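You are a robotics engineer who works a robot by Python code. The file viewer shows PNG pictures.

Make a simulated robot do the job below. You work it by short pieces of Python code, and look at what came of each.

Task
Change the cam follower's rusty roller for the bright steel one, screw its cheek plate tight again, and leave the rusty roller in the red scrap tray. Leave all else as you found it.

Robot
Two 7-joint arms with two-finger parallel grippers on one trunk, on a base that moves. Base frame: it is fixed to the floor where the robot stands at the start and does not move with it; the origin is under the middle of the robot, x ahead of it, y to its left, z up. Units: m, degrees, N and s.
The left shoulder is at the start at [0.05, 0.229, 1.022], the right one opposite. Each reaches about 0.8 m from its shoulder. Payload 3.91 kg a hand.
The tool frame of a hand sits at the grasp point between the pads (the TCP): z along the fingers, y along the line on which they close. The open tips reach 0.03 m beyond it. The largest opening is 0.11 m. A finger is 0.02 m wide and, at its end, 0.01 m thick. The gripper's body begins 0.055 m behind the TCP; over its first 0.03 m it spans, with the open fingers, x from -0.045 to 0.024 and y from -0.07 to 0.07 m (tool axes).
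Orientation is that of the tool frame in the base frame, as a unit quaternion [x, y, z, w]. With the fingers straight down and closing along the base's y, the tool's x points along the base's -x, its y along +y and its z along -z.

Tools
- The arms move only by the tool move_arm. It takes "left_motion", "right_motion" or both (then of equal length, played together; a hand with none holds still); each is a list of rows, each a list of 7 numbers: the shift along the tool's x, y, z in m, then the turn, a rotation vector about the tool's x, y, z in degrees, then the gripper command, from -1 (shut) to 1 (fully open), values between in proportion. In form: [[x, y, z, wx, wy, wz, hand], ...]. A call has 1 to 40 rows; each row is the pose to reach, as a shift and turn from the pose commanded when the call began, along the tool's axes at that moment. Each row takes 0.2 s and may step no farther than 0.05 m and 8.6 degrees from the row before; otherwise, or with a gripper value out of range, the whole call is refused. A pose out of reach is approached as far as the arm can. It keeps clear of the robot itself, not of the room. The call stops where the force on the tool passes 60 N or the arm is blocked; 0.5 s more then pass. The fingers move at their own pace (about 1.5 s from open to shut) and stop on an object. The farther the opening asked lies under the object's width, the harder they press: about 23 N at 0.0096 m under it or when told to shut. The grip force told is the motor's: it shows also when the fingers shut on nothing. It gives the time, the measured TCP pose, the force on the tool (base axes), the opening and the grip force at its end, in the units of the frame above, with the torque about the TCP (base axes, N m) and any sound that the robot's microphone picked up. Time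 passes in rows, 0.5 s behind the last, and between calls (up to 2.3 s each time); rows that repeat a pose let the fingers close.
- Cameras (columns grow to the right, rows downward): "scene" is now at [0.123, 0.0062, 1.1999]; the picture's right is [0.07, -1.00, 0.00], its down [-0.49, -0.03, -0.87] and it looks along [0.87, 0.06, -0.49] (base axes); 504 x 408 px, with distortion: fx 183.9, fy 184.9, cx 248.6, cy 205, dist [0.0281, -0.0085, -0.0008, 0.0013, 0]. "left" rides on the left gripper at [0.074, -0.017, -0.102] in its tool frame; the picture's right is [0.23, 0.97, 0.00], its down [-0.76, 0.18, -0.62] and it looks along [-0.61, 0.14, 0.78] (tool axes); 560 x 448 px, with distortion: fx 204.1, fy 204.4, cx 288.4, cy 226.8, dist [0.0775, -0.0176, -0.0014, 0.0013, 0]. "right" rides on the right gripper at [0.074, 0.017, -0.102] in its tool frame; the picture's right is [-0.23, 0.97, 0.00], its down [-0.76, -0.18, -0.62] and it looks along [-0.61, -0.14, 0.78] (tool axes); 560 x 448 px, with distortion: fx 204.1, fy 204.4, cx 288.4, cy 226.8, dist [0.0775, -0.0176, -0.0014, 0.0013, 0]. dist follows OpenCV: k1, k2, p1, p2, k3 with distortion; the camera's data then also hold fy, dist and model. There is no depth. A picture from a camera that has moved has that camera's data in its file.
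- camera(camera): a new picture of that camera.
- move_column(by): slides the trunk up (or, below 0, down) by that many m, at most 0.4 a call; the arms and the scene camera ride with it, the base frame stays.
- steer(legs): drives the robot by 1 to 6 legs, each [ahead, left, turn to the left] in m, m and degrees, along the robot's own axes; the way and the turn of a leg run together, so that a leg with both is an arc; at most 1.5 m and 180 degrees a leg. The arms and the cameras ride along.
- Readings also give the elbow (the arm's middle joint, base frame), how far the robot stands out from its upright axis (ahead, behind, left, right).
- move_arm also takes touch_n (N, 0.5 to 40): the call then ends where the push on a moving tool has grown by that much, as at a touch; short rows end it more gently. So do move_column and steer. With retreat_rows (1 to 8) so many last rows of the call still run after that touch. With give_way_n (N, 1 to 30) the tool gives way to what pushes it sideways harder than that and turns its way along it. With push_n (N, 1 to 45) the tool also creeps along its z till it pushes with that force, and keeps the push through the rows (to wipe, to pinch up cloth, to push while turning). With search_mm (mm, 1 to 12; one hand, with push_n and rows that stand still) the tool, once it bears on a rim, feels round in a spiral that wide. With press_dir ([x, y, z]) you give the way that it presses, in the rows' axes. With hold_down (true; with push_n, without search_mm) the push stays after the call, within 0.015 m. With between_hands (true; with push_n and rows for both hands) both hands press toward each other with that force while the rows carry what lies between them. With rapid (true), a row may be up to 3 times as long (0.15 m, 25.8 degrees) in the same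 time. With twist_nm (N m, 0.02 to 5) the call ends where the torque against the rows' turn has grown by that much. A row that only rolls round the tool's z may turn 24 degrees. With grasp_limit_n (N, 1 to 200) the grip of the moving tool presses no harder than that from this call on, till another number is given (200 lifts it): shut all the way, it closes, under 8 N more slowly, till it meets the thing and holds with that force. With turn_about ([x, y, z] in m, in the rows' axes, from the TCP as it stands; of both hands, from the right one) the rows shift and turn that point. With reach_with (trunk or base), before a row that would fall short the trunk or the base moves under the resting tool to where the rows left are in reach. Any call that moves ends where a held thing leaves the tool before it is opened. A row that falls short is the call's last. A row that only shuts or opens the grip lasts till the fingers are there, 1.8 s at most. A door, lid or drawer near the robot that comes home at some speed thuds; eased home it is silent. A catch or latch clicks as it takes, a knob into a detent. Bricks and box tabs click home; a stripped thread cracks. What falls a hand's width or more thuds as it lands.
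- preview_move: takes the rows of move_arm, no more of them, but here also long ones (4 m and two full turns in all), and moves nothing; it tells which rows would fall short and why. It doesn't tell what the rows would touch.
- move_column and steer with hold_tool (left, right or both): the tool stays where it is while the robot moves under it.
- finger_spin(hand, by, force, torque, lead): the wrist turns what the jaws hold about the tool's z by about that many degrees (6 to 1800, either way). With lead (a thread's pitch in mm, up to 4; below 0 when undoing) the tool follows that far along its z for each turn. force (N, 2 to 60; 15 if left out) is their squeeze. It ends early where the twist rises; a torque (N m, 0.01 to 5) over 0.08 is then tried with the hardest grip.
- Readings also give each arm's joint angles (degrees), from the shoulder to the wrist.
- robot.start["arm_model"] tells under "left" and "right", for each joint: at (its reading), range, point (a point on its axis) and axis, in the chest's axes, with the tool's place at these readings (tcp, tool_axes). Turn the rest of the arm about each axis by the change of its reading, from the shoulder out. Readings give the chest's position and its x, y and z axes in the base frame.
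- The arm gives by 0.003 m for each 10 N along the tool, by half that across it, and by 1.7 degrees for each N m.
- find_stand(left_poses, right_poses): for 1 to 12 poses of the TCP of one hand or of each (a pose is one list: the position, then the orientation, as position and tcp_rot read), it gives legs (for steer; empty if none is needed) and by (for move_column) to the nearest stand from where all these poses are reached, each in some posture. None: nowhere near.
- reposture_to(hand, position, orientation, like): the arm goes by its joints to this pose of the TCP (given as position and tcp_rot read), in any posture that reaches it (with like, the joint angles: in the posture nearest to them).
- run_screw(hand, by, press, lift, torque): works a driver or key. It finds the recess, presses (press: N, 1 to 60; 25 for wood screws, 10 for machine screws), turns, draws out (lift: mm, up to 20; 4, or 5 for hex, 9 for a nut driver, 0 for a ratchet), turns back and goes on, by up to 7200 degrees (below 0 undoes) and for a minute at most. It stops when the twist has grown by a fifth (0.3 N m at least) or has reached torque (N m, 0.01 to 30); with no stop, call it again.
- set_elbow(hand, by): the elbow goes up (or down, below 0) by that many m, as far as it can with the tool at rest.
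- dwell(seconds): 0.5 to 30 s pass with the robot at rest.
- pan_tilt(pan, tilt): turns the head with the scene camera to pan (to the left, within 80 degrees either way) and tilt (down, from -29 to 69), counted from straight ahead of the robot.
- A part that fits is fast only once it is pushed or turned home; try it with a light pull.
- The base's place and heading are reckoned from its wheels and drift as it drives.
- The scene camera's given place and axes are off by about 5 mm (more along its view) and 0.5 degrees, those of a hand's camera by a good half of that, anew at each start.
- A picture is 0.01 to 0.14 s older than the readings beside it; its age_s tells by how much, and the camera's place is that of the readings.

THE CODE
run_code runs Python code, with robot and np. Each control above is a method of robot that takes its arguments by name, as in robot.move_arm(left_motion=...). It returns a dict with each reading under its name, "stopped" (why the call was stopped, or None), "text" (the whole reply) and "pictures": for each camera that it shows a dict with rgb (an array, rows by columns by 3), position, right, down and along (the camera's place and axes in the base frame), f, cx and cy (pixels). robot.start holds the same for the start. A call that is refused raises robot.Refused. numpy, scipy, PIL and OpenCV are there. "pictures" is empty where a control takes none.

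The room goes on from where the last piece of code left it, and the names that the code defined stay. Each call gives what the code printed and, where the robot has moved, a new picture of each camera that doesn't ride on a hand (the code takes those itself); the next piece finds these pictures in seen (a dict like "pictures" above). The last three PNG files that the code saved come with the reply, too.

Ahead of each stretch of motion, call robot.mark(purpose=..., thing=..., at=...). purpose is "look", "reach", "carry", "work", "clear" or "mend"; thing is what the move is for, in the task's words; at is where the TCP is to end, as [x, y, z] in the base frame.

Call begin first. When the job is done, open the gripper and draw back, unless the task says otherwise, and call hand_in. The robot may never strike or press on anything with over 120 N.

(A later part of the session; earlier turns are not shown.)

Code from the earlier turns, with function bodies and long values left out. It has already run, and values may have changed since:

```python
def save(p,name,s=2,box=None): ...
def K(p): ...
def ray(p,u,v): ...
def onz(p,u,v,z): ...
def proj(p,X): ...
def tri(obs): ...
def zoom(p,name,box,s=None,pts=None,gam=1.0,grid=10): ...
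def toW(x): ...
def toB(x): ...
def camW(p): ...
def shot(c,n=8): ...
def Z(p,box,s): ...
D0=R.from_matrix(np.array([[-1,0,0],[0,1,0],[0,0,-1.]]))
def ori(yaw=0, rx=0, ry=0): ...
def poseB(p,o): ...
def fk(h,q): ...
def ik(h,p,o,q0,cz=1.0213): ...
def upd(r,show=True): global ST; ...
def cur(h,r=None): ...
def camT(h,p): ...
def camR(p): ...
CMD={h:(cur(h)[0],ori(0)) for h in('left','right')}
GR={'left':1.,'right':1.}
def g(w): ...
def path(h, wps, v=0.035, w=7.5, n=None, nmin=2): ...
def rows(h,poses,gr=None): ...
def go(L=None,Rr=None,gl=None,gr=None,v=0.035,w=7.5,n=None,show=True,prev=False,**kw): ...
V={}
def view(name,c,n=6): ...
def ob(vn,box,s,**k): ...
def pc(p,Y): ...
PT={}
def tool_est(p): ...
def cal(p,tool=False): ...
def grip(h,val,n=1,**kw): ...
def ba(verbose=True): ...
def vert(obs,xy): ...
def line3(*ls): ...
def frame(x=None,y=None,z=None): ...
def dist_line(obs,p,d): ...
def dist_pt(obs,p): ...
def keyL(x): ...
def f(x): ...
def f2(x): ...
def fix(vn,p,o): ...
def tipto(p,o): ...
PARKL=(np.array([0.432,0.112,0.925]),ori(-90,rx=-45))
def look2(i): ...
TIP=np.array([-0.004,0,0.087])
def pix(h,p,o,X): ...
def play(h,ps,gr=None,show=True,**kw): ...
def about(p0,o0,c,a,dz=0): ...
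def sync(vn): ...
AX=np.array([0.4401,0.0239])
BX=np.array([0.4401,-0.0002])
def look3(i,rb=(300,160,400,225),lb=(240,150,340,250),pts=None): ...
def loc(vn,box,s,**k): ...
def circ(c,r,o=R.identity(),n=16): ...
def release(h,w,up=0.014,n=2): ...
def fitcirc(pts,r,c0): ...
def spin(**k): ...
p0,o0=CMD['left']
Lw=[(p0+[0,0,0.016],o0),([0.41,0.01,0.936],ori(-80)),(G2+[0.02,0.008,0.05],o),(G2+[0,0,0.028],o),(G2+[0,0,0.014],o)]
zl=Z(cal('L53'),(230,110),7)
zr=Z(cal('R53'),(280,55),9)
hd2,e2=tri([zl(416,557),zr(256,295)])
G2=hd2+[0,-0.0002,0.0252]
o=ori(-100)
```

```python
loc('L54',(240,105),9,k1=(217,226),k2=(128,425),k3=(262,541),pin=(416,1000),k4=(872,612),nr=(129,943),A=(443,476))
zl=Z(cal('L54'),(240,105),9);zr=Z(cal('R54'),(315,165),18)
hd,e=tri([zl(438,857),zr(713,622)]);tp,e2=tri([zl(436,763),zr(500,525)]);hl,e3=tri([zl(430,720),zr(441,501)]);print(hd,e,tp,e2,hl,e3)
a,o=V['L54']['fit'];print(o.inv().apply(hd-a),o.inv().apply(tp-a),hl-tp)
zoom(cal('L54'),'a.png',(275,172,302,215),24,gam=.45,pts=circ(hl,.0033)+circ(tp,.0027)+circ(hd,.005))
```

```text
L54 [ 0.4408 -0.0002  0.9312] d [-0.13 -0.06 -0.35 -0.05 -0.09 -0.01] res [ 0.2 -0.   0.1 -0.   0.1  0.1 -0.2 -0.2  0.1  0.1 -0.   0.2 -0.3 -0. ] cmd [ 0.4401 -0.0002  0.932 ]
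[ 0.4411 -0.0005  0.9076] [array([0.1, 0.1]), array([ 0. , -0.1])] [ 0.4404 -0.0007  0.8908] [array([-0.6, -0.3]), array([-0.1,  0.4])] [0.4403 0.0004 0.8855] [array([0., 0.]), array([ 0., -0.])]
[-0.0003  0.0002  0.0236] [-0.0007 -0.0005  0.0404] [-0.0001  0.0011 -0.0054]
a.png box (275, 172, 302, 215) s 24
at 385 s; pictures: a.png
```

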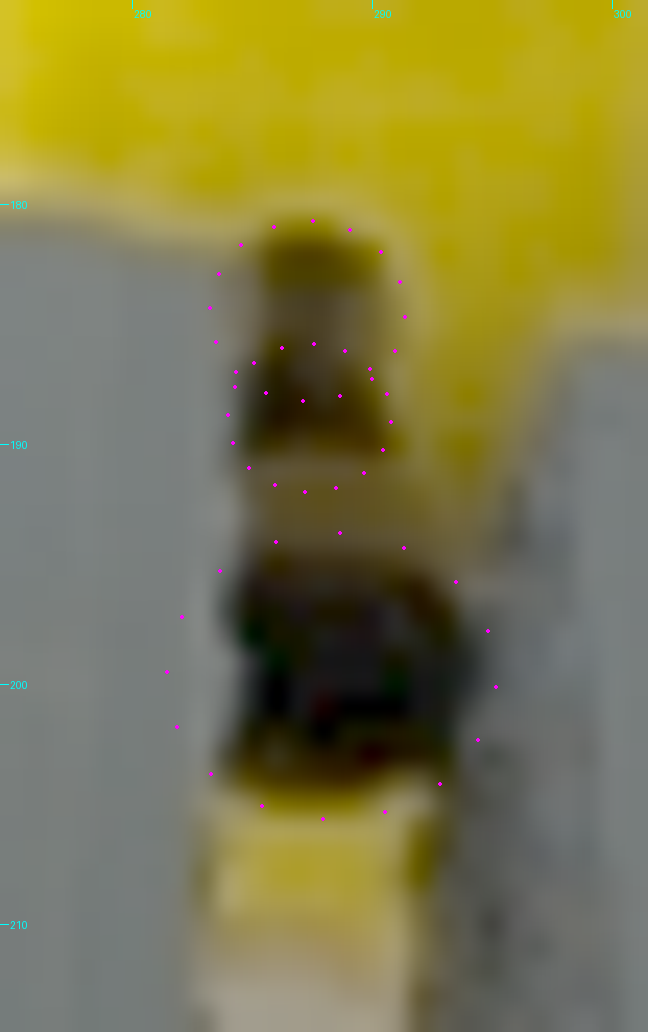

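```python
sync('L54');p0,o=CMD['left'];p1=p0+[-0.0005,0.0009,0]
ps=[(p0+(p1-p0)*.7-[0,0,.0004],o)]+[(p1-[0,0,z],o) for z in np.arange(0.001,0.0165,0.001)]
play('left',ps,touch_n=3)
view('L55','left');z=tool_est(V['L55'])[0][2];print(z)
if ST['stopped'] and z<0.9222:
    robot.mark(purpose="work",thing="second cheek plate screw",at=list(toB([*BX,0.9165])))
    spin(by=1800,lead=1.0)
look3(56,rb=(315,165,375,215),lb=(230,125,350,245),pts=[PT[k] for k in('sn','sf','pin','k1','k2','A','B')])
```

```text
sync left [ 0.4408 -0.0002  0.9312] [-100.19    0.04   -0.16]
stopped: stopped in row 16 (left hand): the force on the tool changed by as much as was asked; the commanded pose now lies on the row's line, as far along as the tool got clock 388.4
left [ 0.4405 -0.0006  0.9191] ypr [-100.2    0.1   -0.2] F [ 1.4 -0.1  0.3] M [ 0.024 -0.045  0.02 ] w 0.0088 14.5 q [96.2, 28.7, -82.2, 102.0, 97.5, -99.4, -25.8]
right [ 0.3865 -0.151   0.9217] ypr [15.4 49.8  0.4] F [-0.4  1.7 -0.1] M [-0.013 -0.025 -0.02 ] w 0.0045 22.3 q [72.9, 55.0, -66.1, 122.8, -70.6, 58.4, -133.8]
>> left joints allow a turn about the tool's z of: [140.0, -200.0]
>> stopped in row 16 (left hand): the force on the tool changed by as much as was asked; the commanded pose now lies on the row's line, as far along as the tool got
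0.9188615414154633
stopped: None clock 452.1
left [ 0.4404 -0.0007  0.9196] ypr [140.4  -0.5  -0.1] F [ 0.9 -1.  -0.1] M [0.051 0.037 0.03 ] w 0.056 0.0 q [82.0, 24.9, -64.0, 101.9, 87.1, -112.9, -144.9]
right [ 0.3865 -0.151   0.9218] ypr [15.4 49.8  0.4] F [0.1 0.1 0.7] M [0.007 0.013 0.02 ] w 0.0045 23.1 q [73.1, 55.0, -66.0, 122.7, -70.5, 58.5, -133.7]
>> fingers rolled: 1208.0
>> strokes: 10
a.png box (230, 125, 350, 245) s 7
b.png box (315, 165, 375, 215) s 18
at 452 s; pictures: scene, a.png, b.png
```

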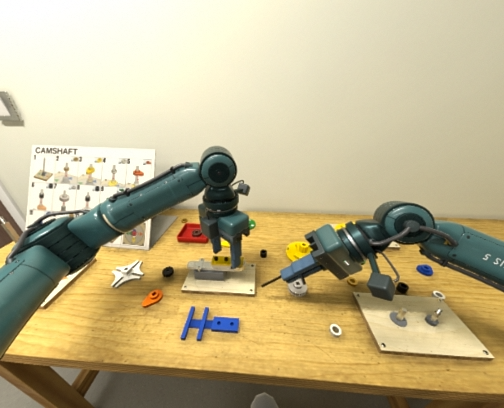

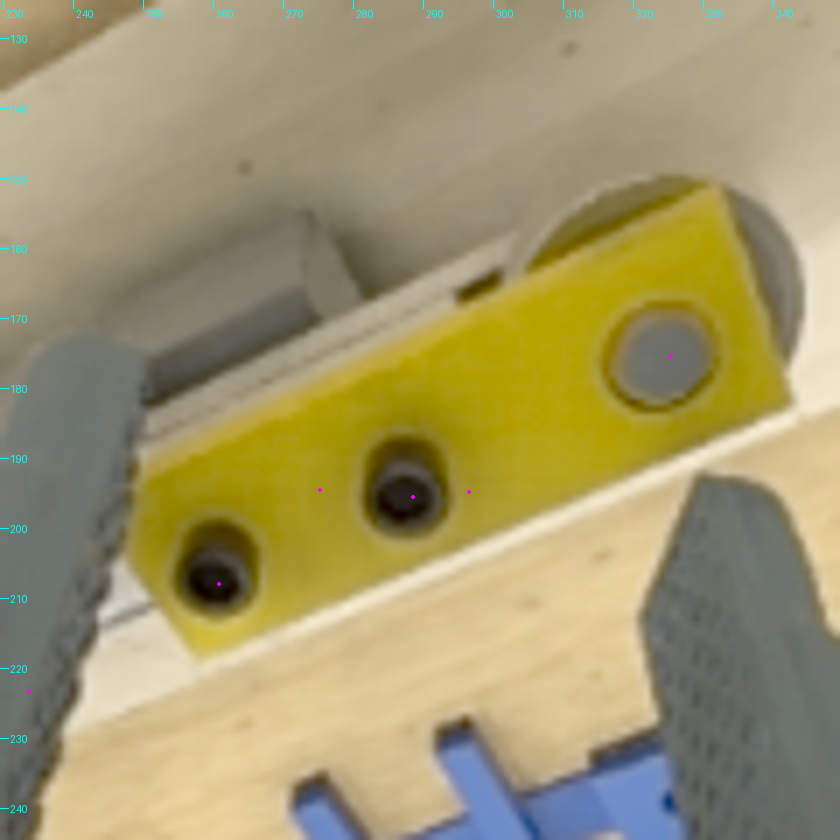

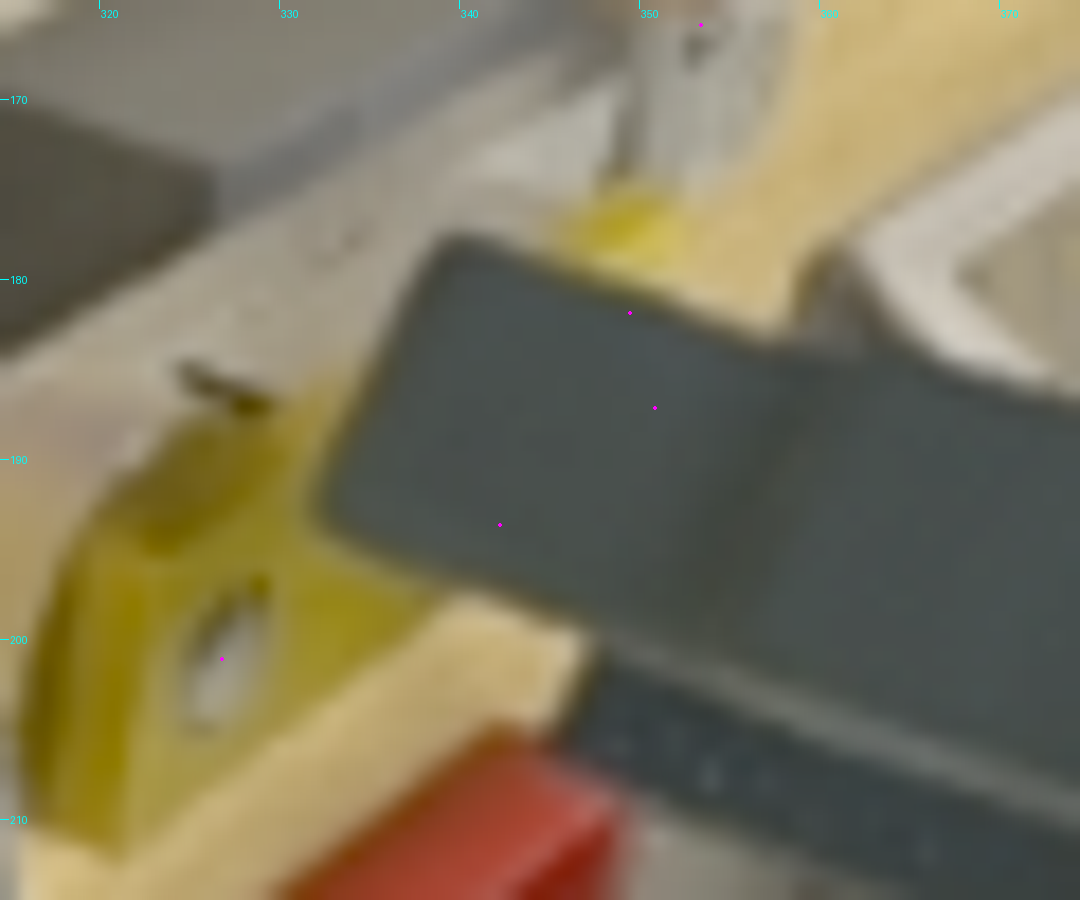

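```python
sync('L56');p0,o0=CMD['left']
robot.mark(purpose="clear",thing="second cheek plate screw",at=list(toB(PARKL[0])))
Lw=[(p0+[0,0,0.02],o0),([0.438,0.05,0.945],ori(-160,rx=-15)),PARKL]
go(L=Lw,prev=True);go(L=Lw,gl=[GR['left']]*4+[g(0.03)]*(len(path('left',Lw,0.02,8))-4),v=0.02,w=8)
view('R57','right');V['R57']['fit']=V['R19']['fit'];zoom(cal('R57'),'c.png',(315,165,375,215),16,gam=.6,pts=[PT['A'],PT['B']])
sync('R57')
tgt=tipto(PT['B']+[0,0,0.006],ori(0))
robot.mark(purpose="reach",thing="second cheek plate screw",at=list(toB(tgt[0])))
go(Rr=[tipto([0.40,-0.07,0.905],ori(12,rx=32)),tipto([0.437,-0.008,0.91],ori(1,rx=3)),tgt],w=7,v=0.025)
look2(58)
```

```text
sync left [0.4401 0.0002 0.9198] [140.4   -0.47  -0.19]
every row is in reach
stopped: None clock 456.6
left [0.4322 0.1117 0.9256] ypr [-90.3 -44.9  -0.1] F [0.  0.9 1.2] M [-0.034  0.042  0.02 ] w 0.0291 0.1 q [75.2, 66.4, -65.0, 109.4, 121.7, -72.4, -50.3]
right [ 0.3865 -0.151   0.9217] ypr [15.4 49.8  0.4] F [ 0.8  0.1 -0.5] M [-0.01  -0.003  0.02 ] w 0.0045 23.0 q [73.1, 55.0, -66.0, 122.7, -70.5, 58.5, -133.7]
>> left joints allow a turn about the tool's z of: [120.0, -230.0]
c.png box (315, 165, 375, 215) s 16
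sync right [ 0.3862 -0.1509  0.9216] [15.51 49.87  0.44]
stopped: None clock 459.0
left [0.4321 0.1116 0.9257] ypr [-90.3 -44.9  -0.1] F [-0.9  0.1 -0.4] M [ 0.018 -0.026 -0.01 ] w 0.0291 0.1 q [75.2, 66.4, -65.0, 109.4, 121.7, -72.4, -50.3]
right [ 0.4348 -0.0018  0.9841] ypr [ 0.4 -0.1 -0. ] F [0.  0.  0.1] M [-0.022  0.004 -0.02 ] w 0.0045 22.7 q [107.0, -0.9, -83.4, 75.1, -75.0, 100.2, -102.2]
>> right joints allow a turn about the tool's z of: [310.0, -70.0]
tip [ 0.4389 -0.0014  0.8968]
a.png box (np.int64(249), np.int64(174), np.int64(325), np.int64(259)) s 11
b.png box (235, 130, 335, 230) s 9
at 459 s; pictures: scene, c.png, a.png, b.png
```

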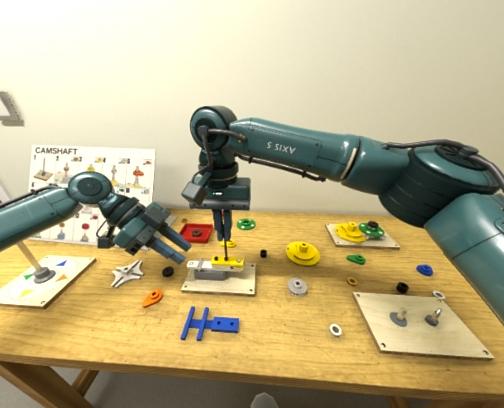

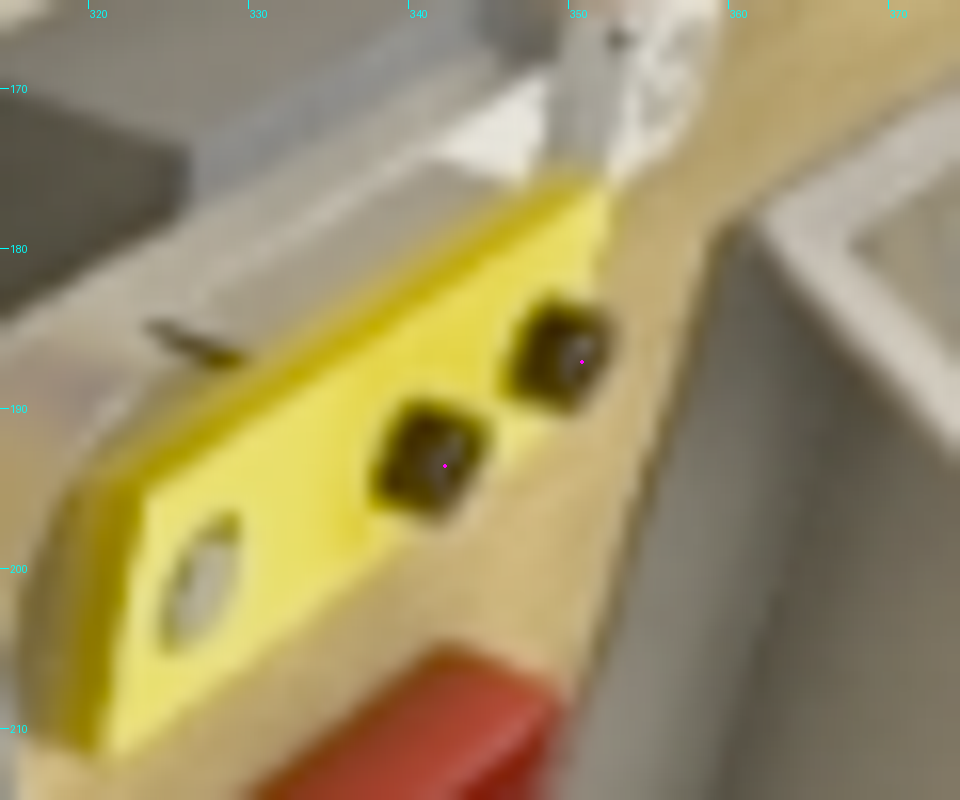

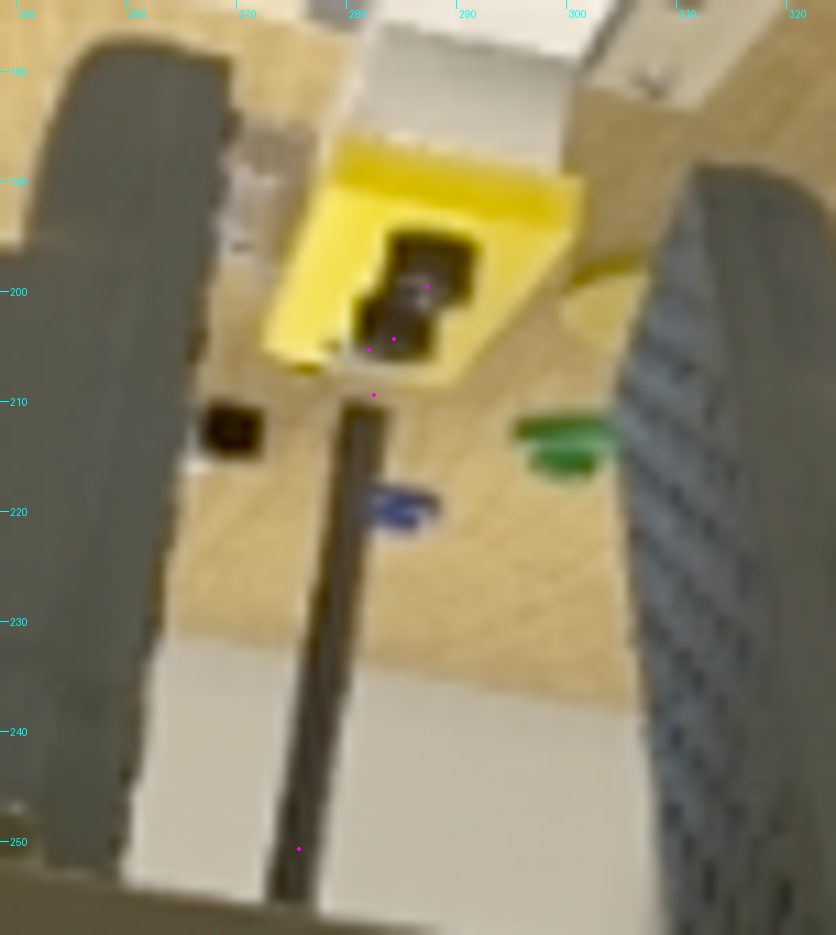

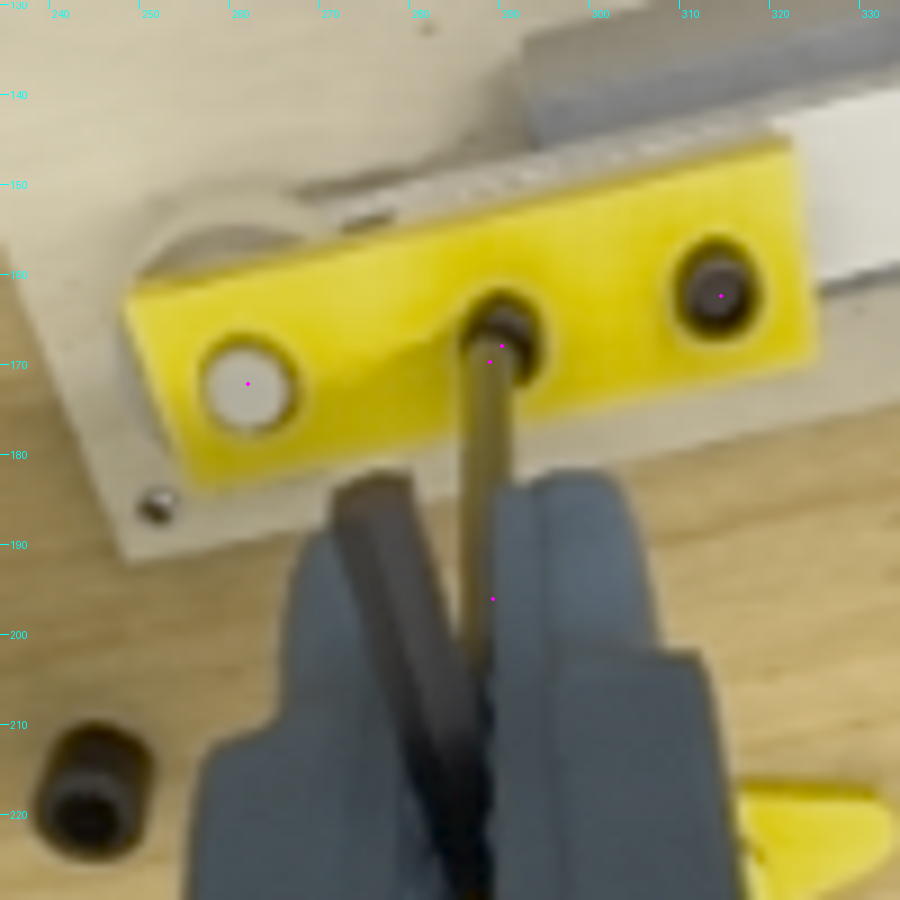

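```python
p0,o=CMD['right'];go(Rr=[(p0+[0.0016,0.0014,-0.001],o)],show=False)
robot.mark(purpose="work",thing="second cheek plate screw",at=list(toB(tgt[0]-[0,0,0.009])))
upd(robot.run_screw(hand='right',by=720,press=10,lift=5));CMD['right']=cur('right')
look2(59)
```

```text
stopped: the grip bears no more twist clock 519.2
left [0.432  0.1118 0.9259] ypr [-90.3 -44.9  -0.1] F [0.6 0.7 0.2] M [-0.019 -0.006 -0.02 ] w 0.0291 0.0 q [75.2, 66.4, -65.0, 109.4, 121.7, -72.4, -50.3]
right [ 0.4395 -0.0027  0.9744] ypr [128.6  -1.9  -1.8] F [ 0.5 -0.2  0.6] M [-0.011 -0.066  0.02 ] w 0.0045 22.6 q [117.2, -2.0, -98.5, 75.0, -63.7, 89.9, 126.0]
>> turned: 107.0
>> stopped: the grip bears no more twist
tip [ 0.4401 -0.0013  0.8864]
a.png box (np.int64(249), np.int64(174), np.int64(325), np.int64(259)) s 11
b.png box (235, 130, 335, 230) s 9
at 519 s; pictures: scene, a.png, b.png
```

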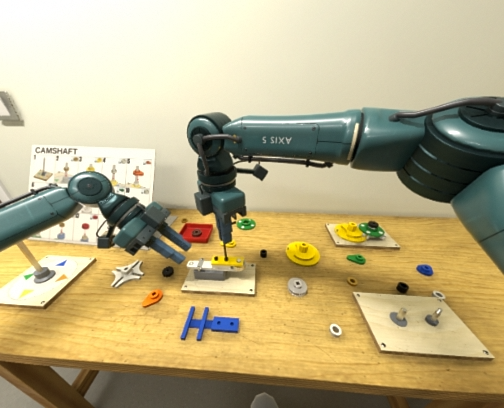

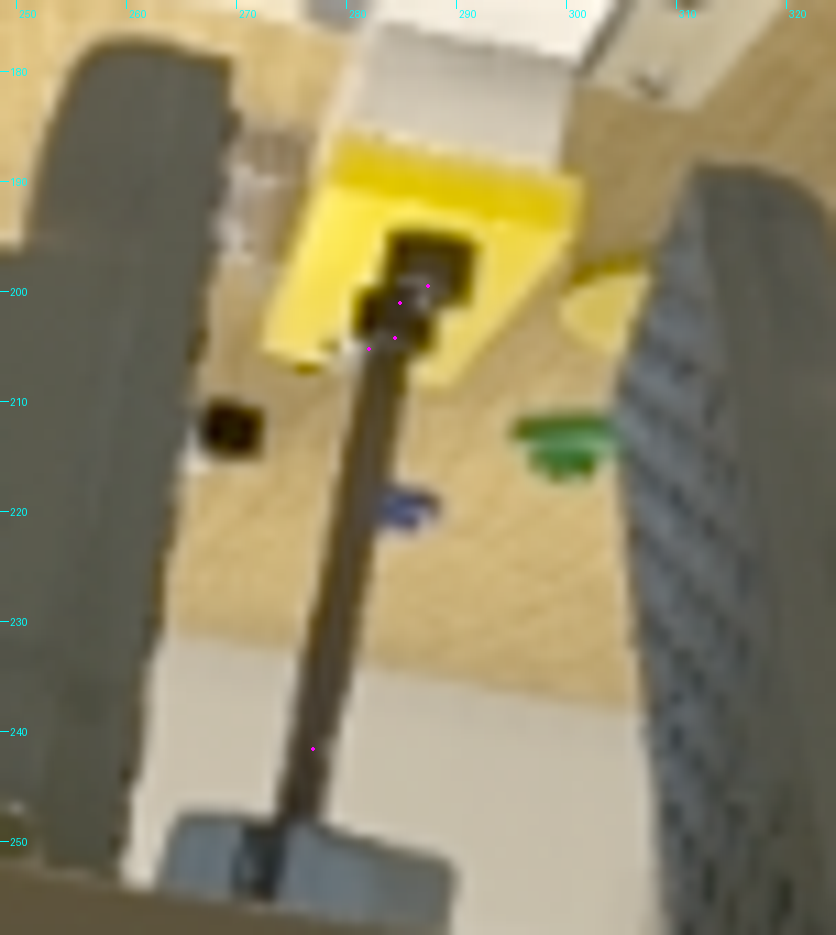

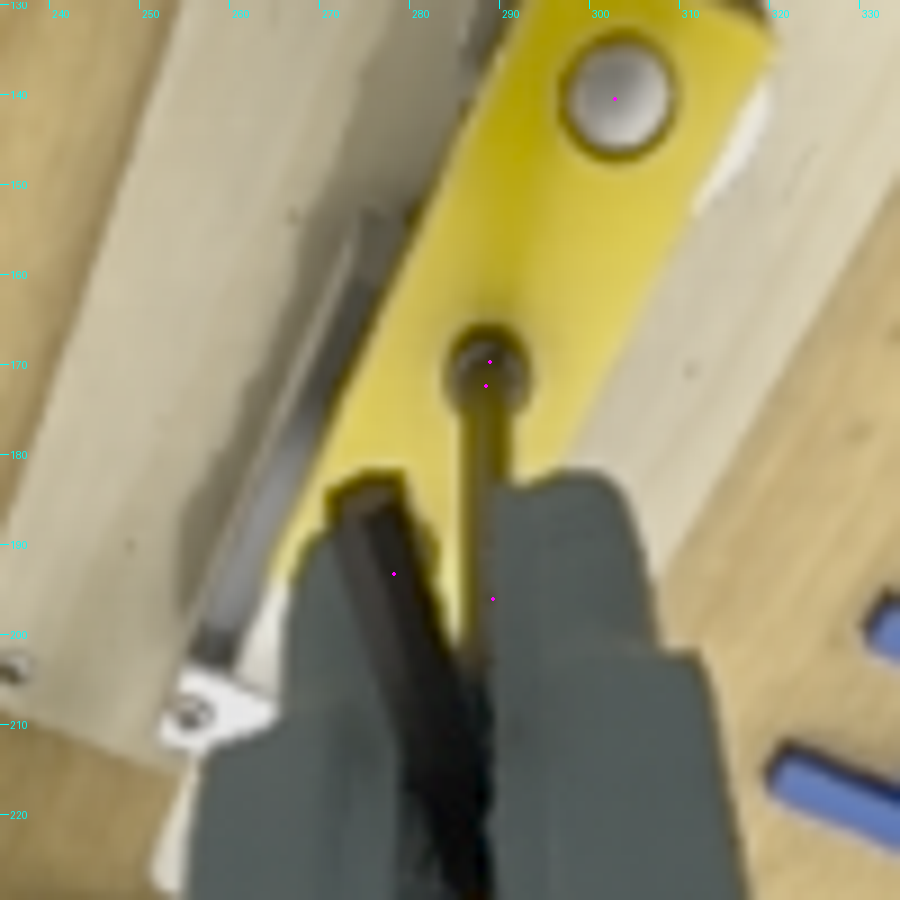

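```python
p0,o0=CMD['right'];c=p0+o0.apply(TIP);P0=(p0,o0,c)
def step(a,show=False):
    r=play('right',[about(*P0,-a)],show=False)
    print(a,r['stopped'],'yaw',(cur('right')[1]*D0.inv()).as_euler('zxy',degrees=True).round(1),'M',r['right_moment'],'F',r['right_wrist_force'],'w',r['right_gripper_width'],r['right_gripper_force'],[l for l in r['text'].split('\n') if 'heard' in l]);return r
for a in(5,10,14,18,22):
    r=step(a)
    if abs(r['right_moment'][2])>0.6 or r['right_gripper_width']>0.0075: break
ANG=a
look2(60)
```

```text
5 None yaw [124.2  -2.2  -1.7] M [-0.05, 0.06, 0.26] F [-0.6, -2.7, 0.5] w 0.0045 23.0 []
10 None yaw [119.2  -2.   -1.2] M [0.01, 0.11, 0.26] F [-1.6, -1.4, -0.6] w 0.0047 23.0 []
14 None yaw [115.6  -2.3  -1.2] M [0.03, 0.15, 0.32] F [-1.3, -2.7, -0.2] w 0.0048 23.0 []
18 None yaw [111.6  -2.3  -0.7] M [0.05, 0.13, 0.37] F [-2.0, -3.0, 0.8] w 0.0051 22.7 []
22 None yaw [107.3  -2.6  -0.8] M [-0.02, 0.12, 0.35] F [-1.4, -2.8, 0.0] w 0.0058 22.8 []
tip [ 0.4393 -0.0018  0.8858]
a.png box (np.int64(249), np.int64(174), np.int64(325), np.int64(259)) s 11
b.png box (235, 130, 335, 230) s 9
at 522 s; pictures: scene, a.png, b.png
```

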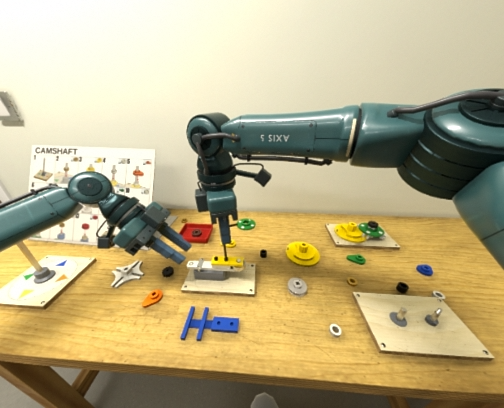

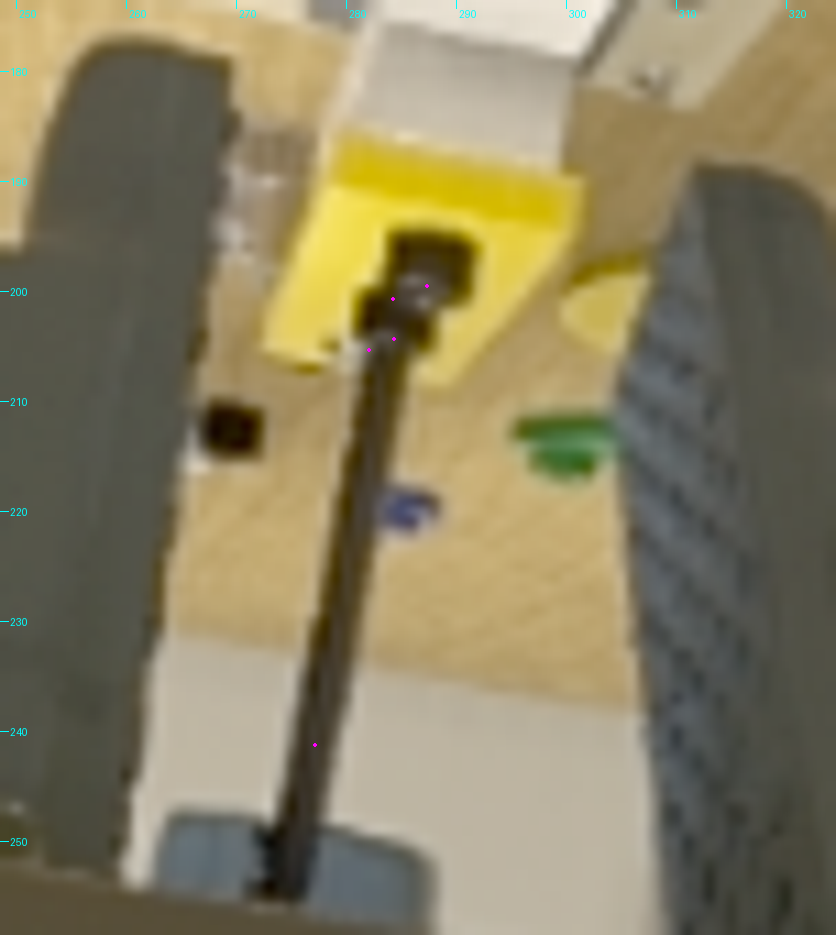

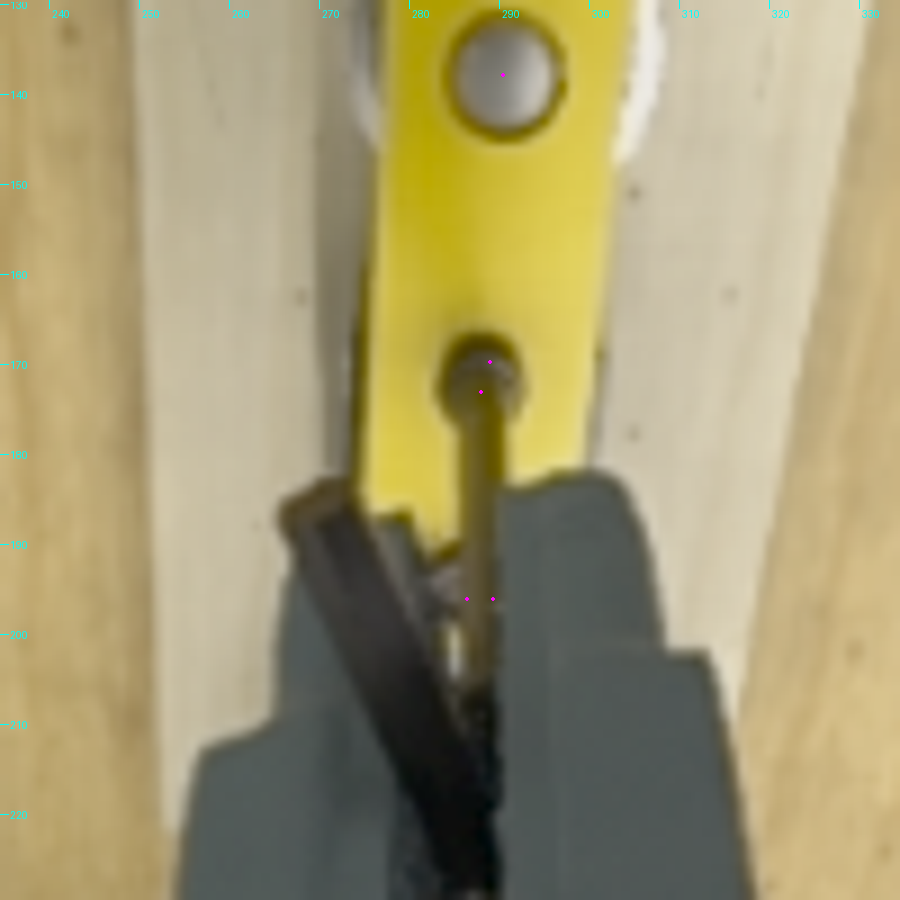

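```python
r=step(30);ANG=30
view('R61','right');zoom(cal('R61'),'c.png',(235,130,335,230),9,gam=.6)
```

```text
30 None yaw [99.3 -2.9 -0.3] M [0.02, 0.22, 0.34] F [-1.6, -1.7, -0.7] w 0.0076 23.3 []
c.png box (235, 130, 335, 230) s 9
at 523 s; pictures: scene, c.png
```

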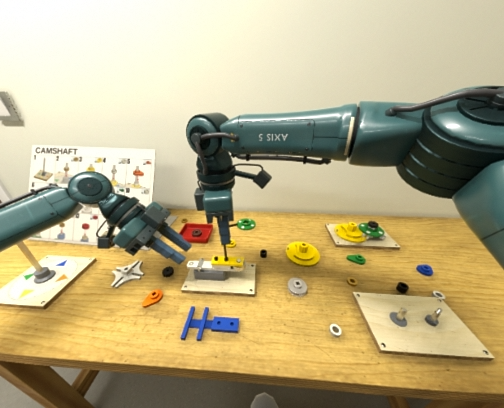

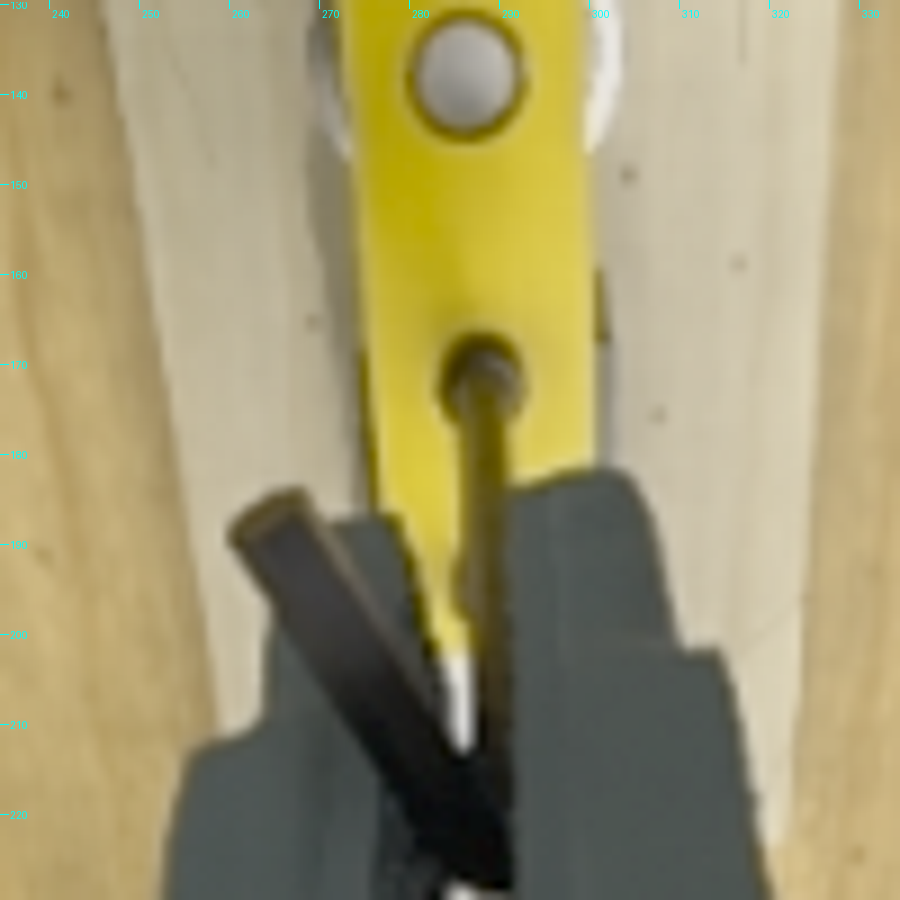

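```python
r=play('right',[about(*P0,-a) for a in(24,18,13)])
p0,o0=CMD['right']
robot.mark(purpose="reach",thing="first cheek plate screw",at=list(toB(tipto(PT['A'],ori(0))[0])))
if abs(r['right_moment'][2])<0.1:
    go(Rr=[(p0+[0,0,0.012],o0)],v=0.004,touch_n=8)
look2(62)
```

```text
stopped: None clock 523.6
left [0.432  0.1118 0.9257] ypr [-90.3 -44.9  -0.1] F [ 0.7 -0.2 -0.1] M [-0.006  0.019  0.   ] w 0.0291 0.0 q [75.2, 66.4, -65.0, 109.4, 121.7, -72.4, -50.3]
right [ 0.4415 -0.001   0.9735] ypr [115.6  -2.3  -0.9] F [-1.4 -0.4  0.2] M [-0.018  0.057  0.   ] w 0.0047 22.9 q [117.9, -2.7, -99.9, 73.7, -61.8, 89.9, 137.7]
>> right joints allow a turn about the tool's z of: [60.0, -310.0]
stopped: None clock 524.9
left [0.4321 0.1117 0.9256] ypr [-90.3 -44.9  -0.1] F [ 0.3 -0.3 -0.3] M [ 0.025 -0.013 -0.01 ] w 0.0291 0.1 q [75.2, 66.4, -65.0, 109.4, 121.7, -72.4, -50.3]
right [ 0.4416 -0.0015  0.9849] ypr [115.7  -2.4  -1.5] F [ 0.8 -0.4  0. ] M [0.051 0.005 0.   ] w 0.0047 23.2 q [118.9, -2.7, -99.2, 73.1, -61.4, 90.9, 137.5]
>> right joints allow a turn about the tool's z of: [60.0, -310.0]
tip [ 0.4414 -0.0013  0.8977]
a.png box (np.int64(249), np.int64(174), np.int64(325), np.int64(259)) s 11
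b.png box (235, 130, 335, 230) s 9
at 525 s; pictures: scene, a.png, b.png
```

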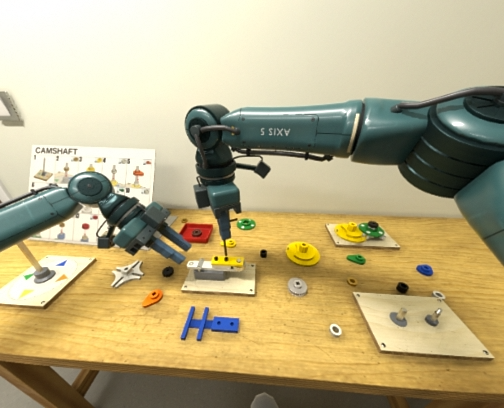

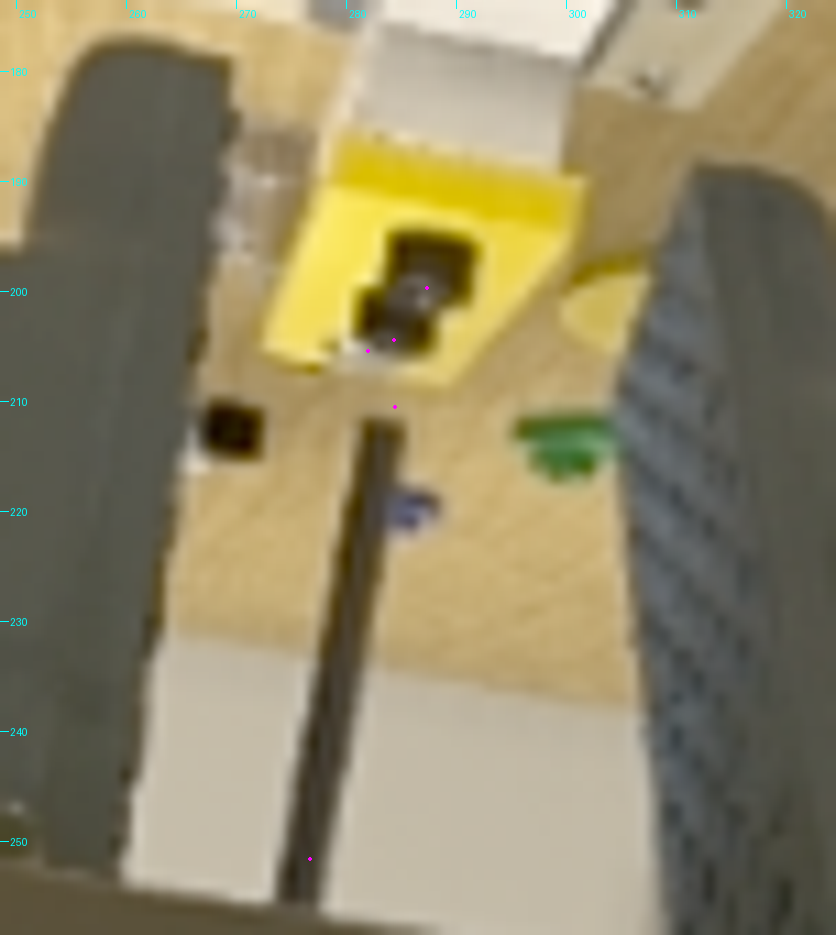

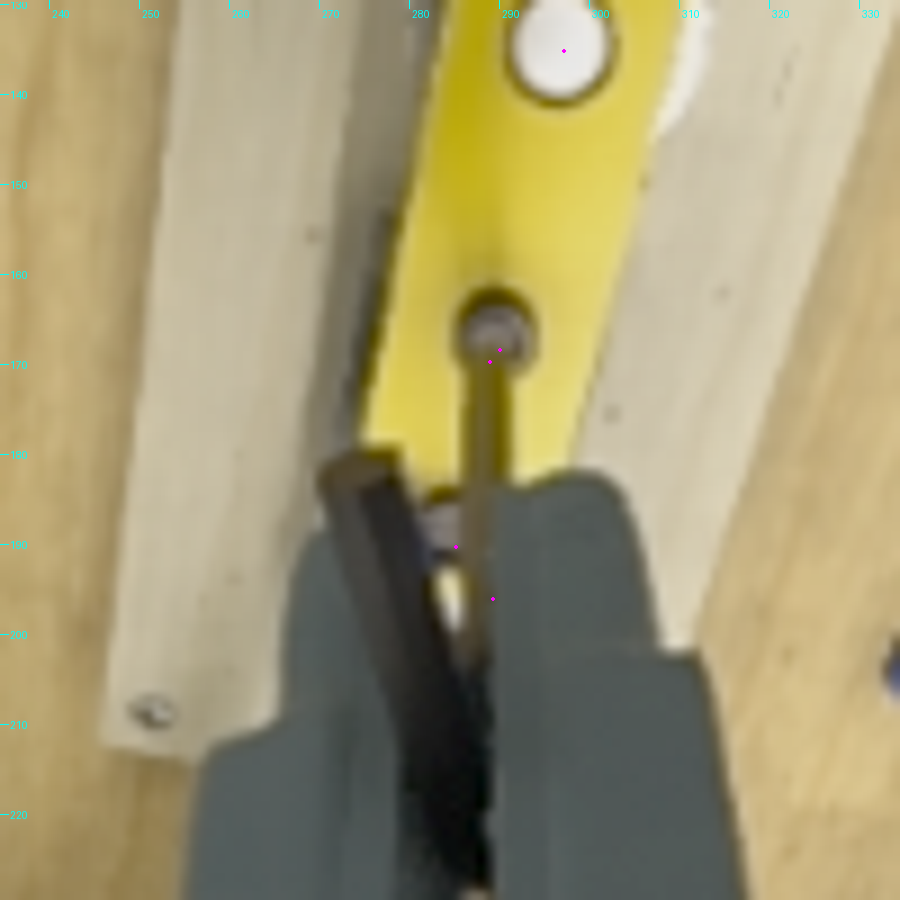

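```python
loc('R62',(235,130),9,pin=(559,46),nl=(154,713),B=(495,343)) if False else None
sync('R62');TIP=np.array([-0.004,0,0.0868])
tgt=tipto(PT['A']+[0,0,0.0055],ori(-60))
Rw=[tipto([0.44,0.012,0.901],ori(-152)),tgt]
go(Rr=Rw,prev=True);go(Rr=Rw,w=8.3)
look2(63)
```

```text
sync right [ 0.4409 -0.0014  0.9848] [115.7   -2.32  -1.48]
right hand would fall short: row 25, 26 (row 25: the arm would meet the robot's body; short by 0.001 m and 121.0 degrees; another posture of the arm reaches the last pose; with reach_with the robot looks for a place from which the rows are in reach)
stopped: None clock 530.2
left [0.4321 0.1117 0.9256] ypr [-90.3 -44.9  -0.1] F [ 0.1 -0.6  0.1] M [-0.015  0.016  0.   ] w 0.0291 0.1 q [75.2, 66.4, -65.0, 109.4, 121.7, -72.4, -50.3]
right [0.4376 0.0299 0.984 ] ypr [-60.   -0.3   0.1] F [ 0.6  0.5 -0.4] M [-0.01  -0.003 -0.02 ] w 0.0047 22.7 q [106.3, -7.1, -82.5, 67.7, -76.8, 101.3, -43.1]
>> right joints allow a turn about the tool's z of: [220.0, -130.0]
tip [0.4396 0.0257 0.8965]
a.png box (np.int64(249), np.int64(174), np.int64(325), np.int64(259)) s 11
b.png box (235, 130, 335, 230) s 9
at 530 s; pictures: scene, a.png, b.png
```

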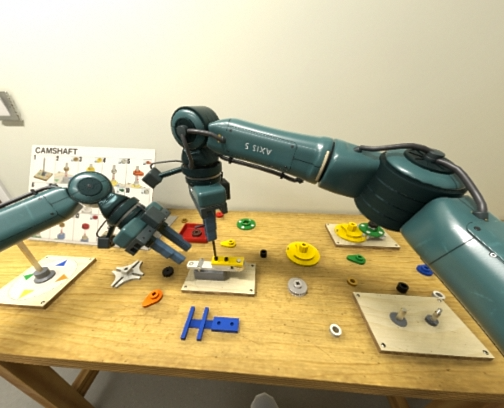

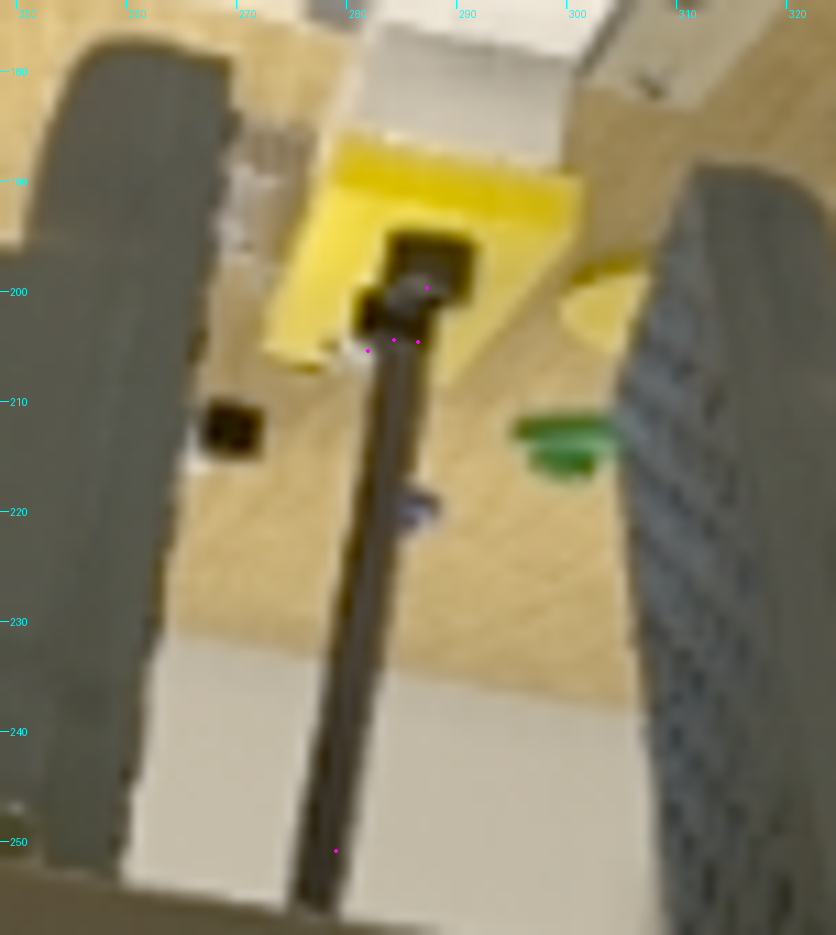

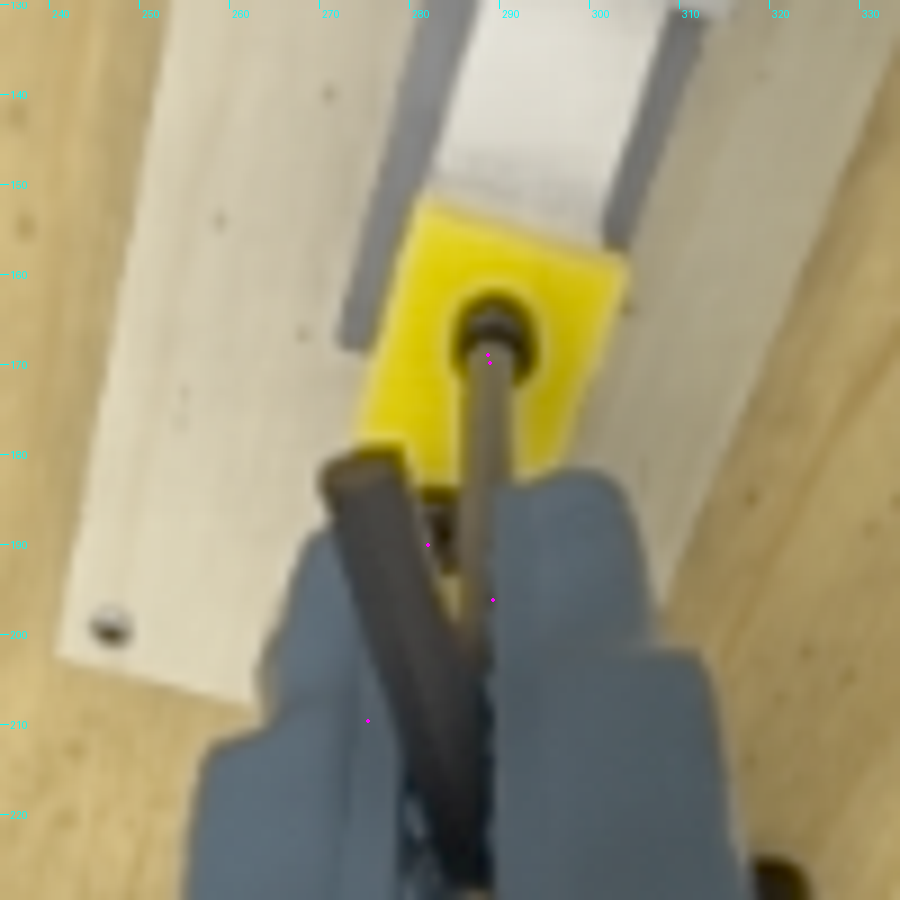

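```python
robot.mark(purpose="work",thing="first cheek plate screw",at=list(toB(tgt[0]-[0,0,0.009])))
upd(robot.run_screw(hand='right',by=360,press=10,lift=5,torque=0.24));CMD['right']=cur('right')
look2(64)
```

```text
stopped: the grip bears no more twist clock 547.3
left [0.4319 0.1118 0.9258] ypr [-90.3 -44.9  -0.1] F [ 0.3 -0.1  0.8] M [ 0.007  0.013 -0.02 ] w 0.0291 0.0 q [75.2, 66.4, -65.0, 109.4, 121.7, -72.4, -50.3]
right [0.4376 0.0241 0.9737] ypr [-70.2   2.8  -1.4] F [-0.5 -0.4 -0.4] M [0.052 0.068 0.02 ] w 0.0047 22.9 q [105.2, -3.7, -82.7, 73.3, -77.9, 97.1, -30.8]
>> turned: 0.0
>> stopped: the grip bears no more twist
tip [0.4404 0.0245 0.8864]
a.png box (np.int64(249), np.int64(174), np.int64(325), np.int64(259)) s 11
b.png box (235, 130, 335, 230) s 9
at 547 s; pictures: scene, a.png, b.png
```

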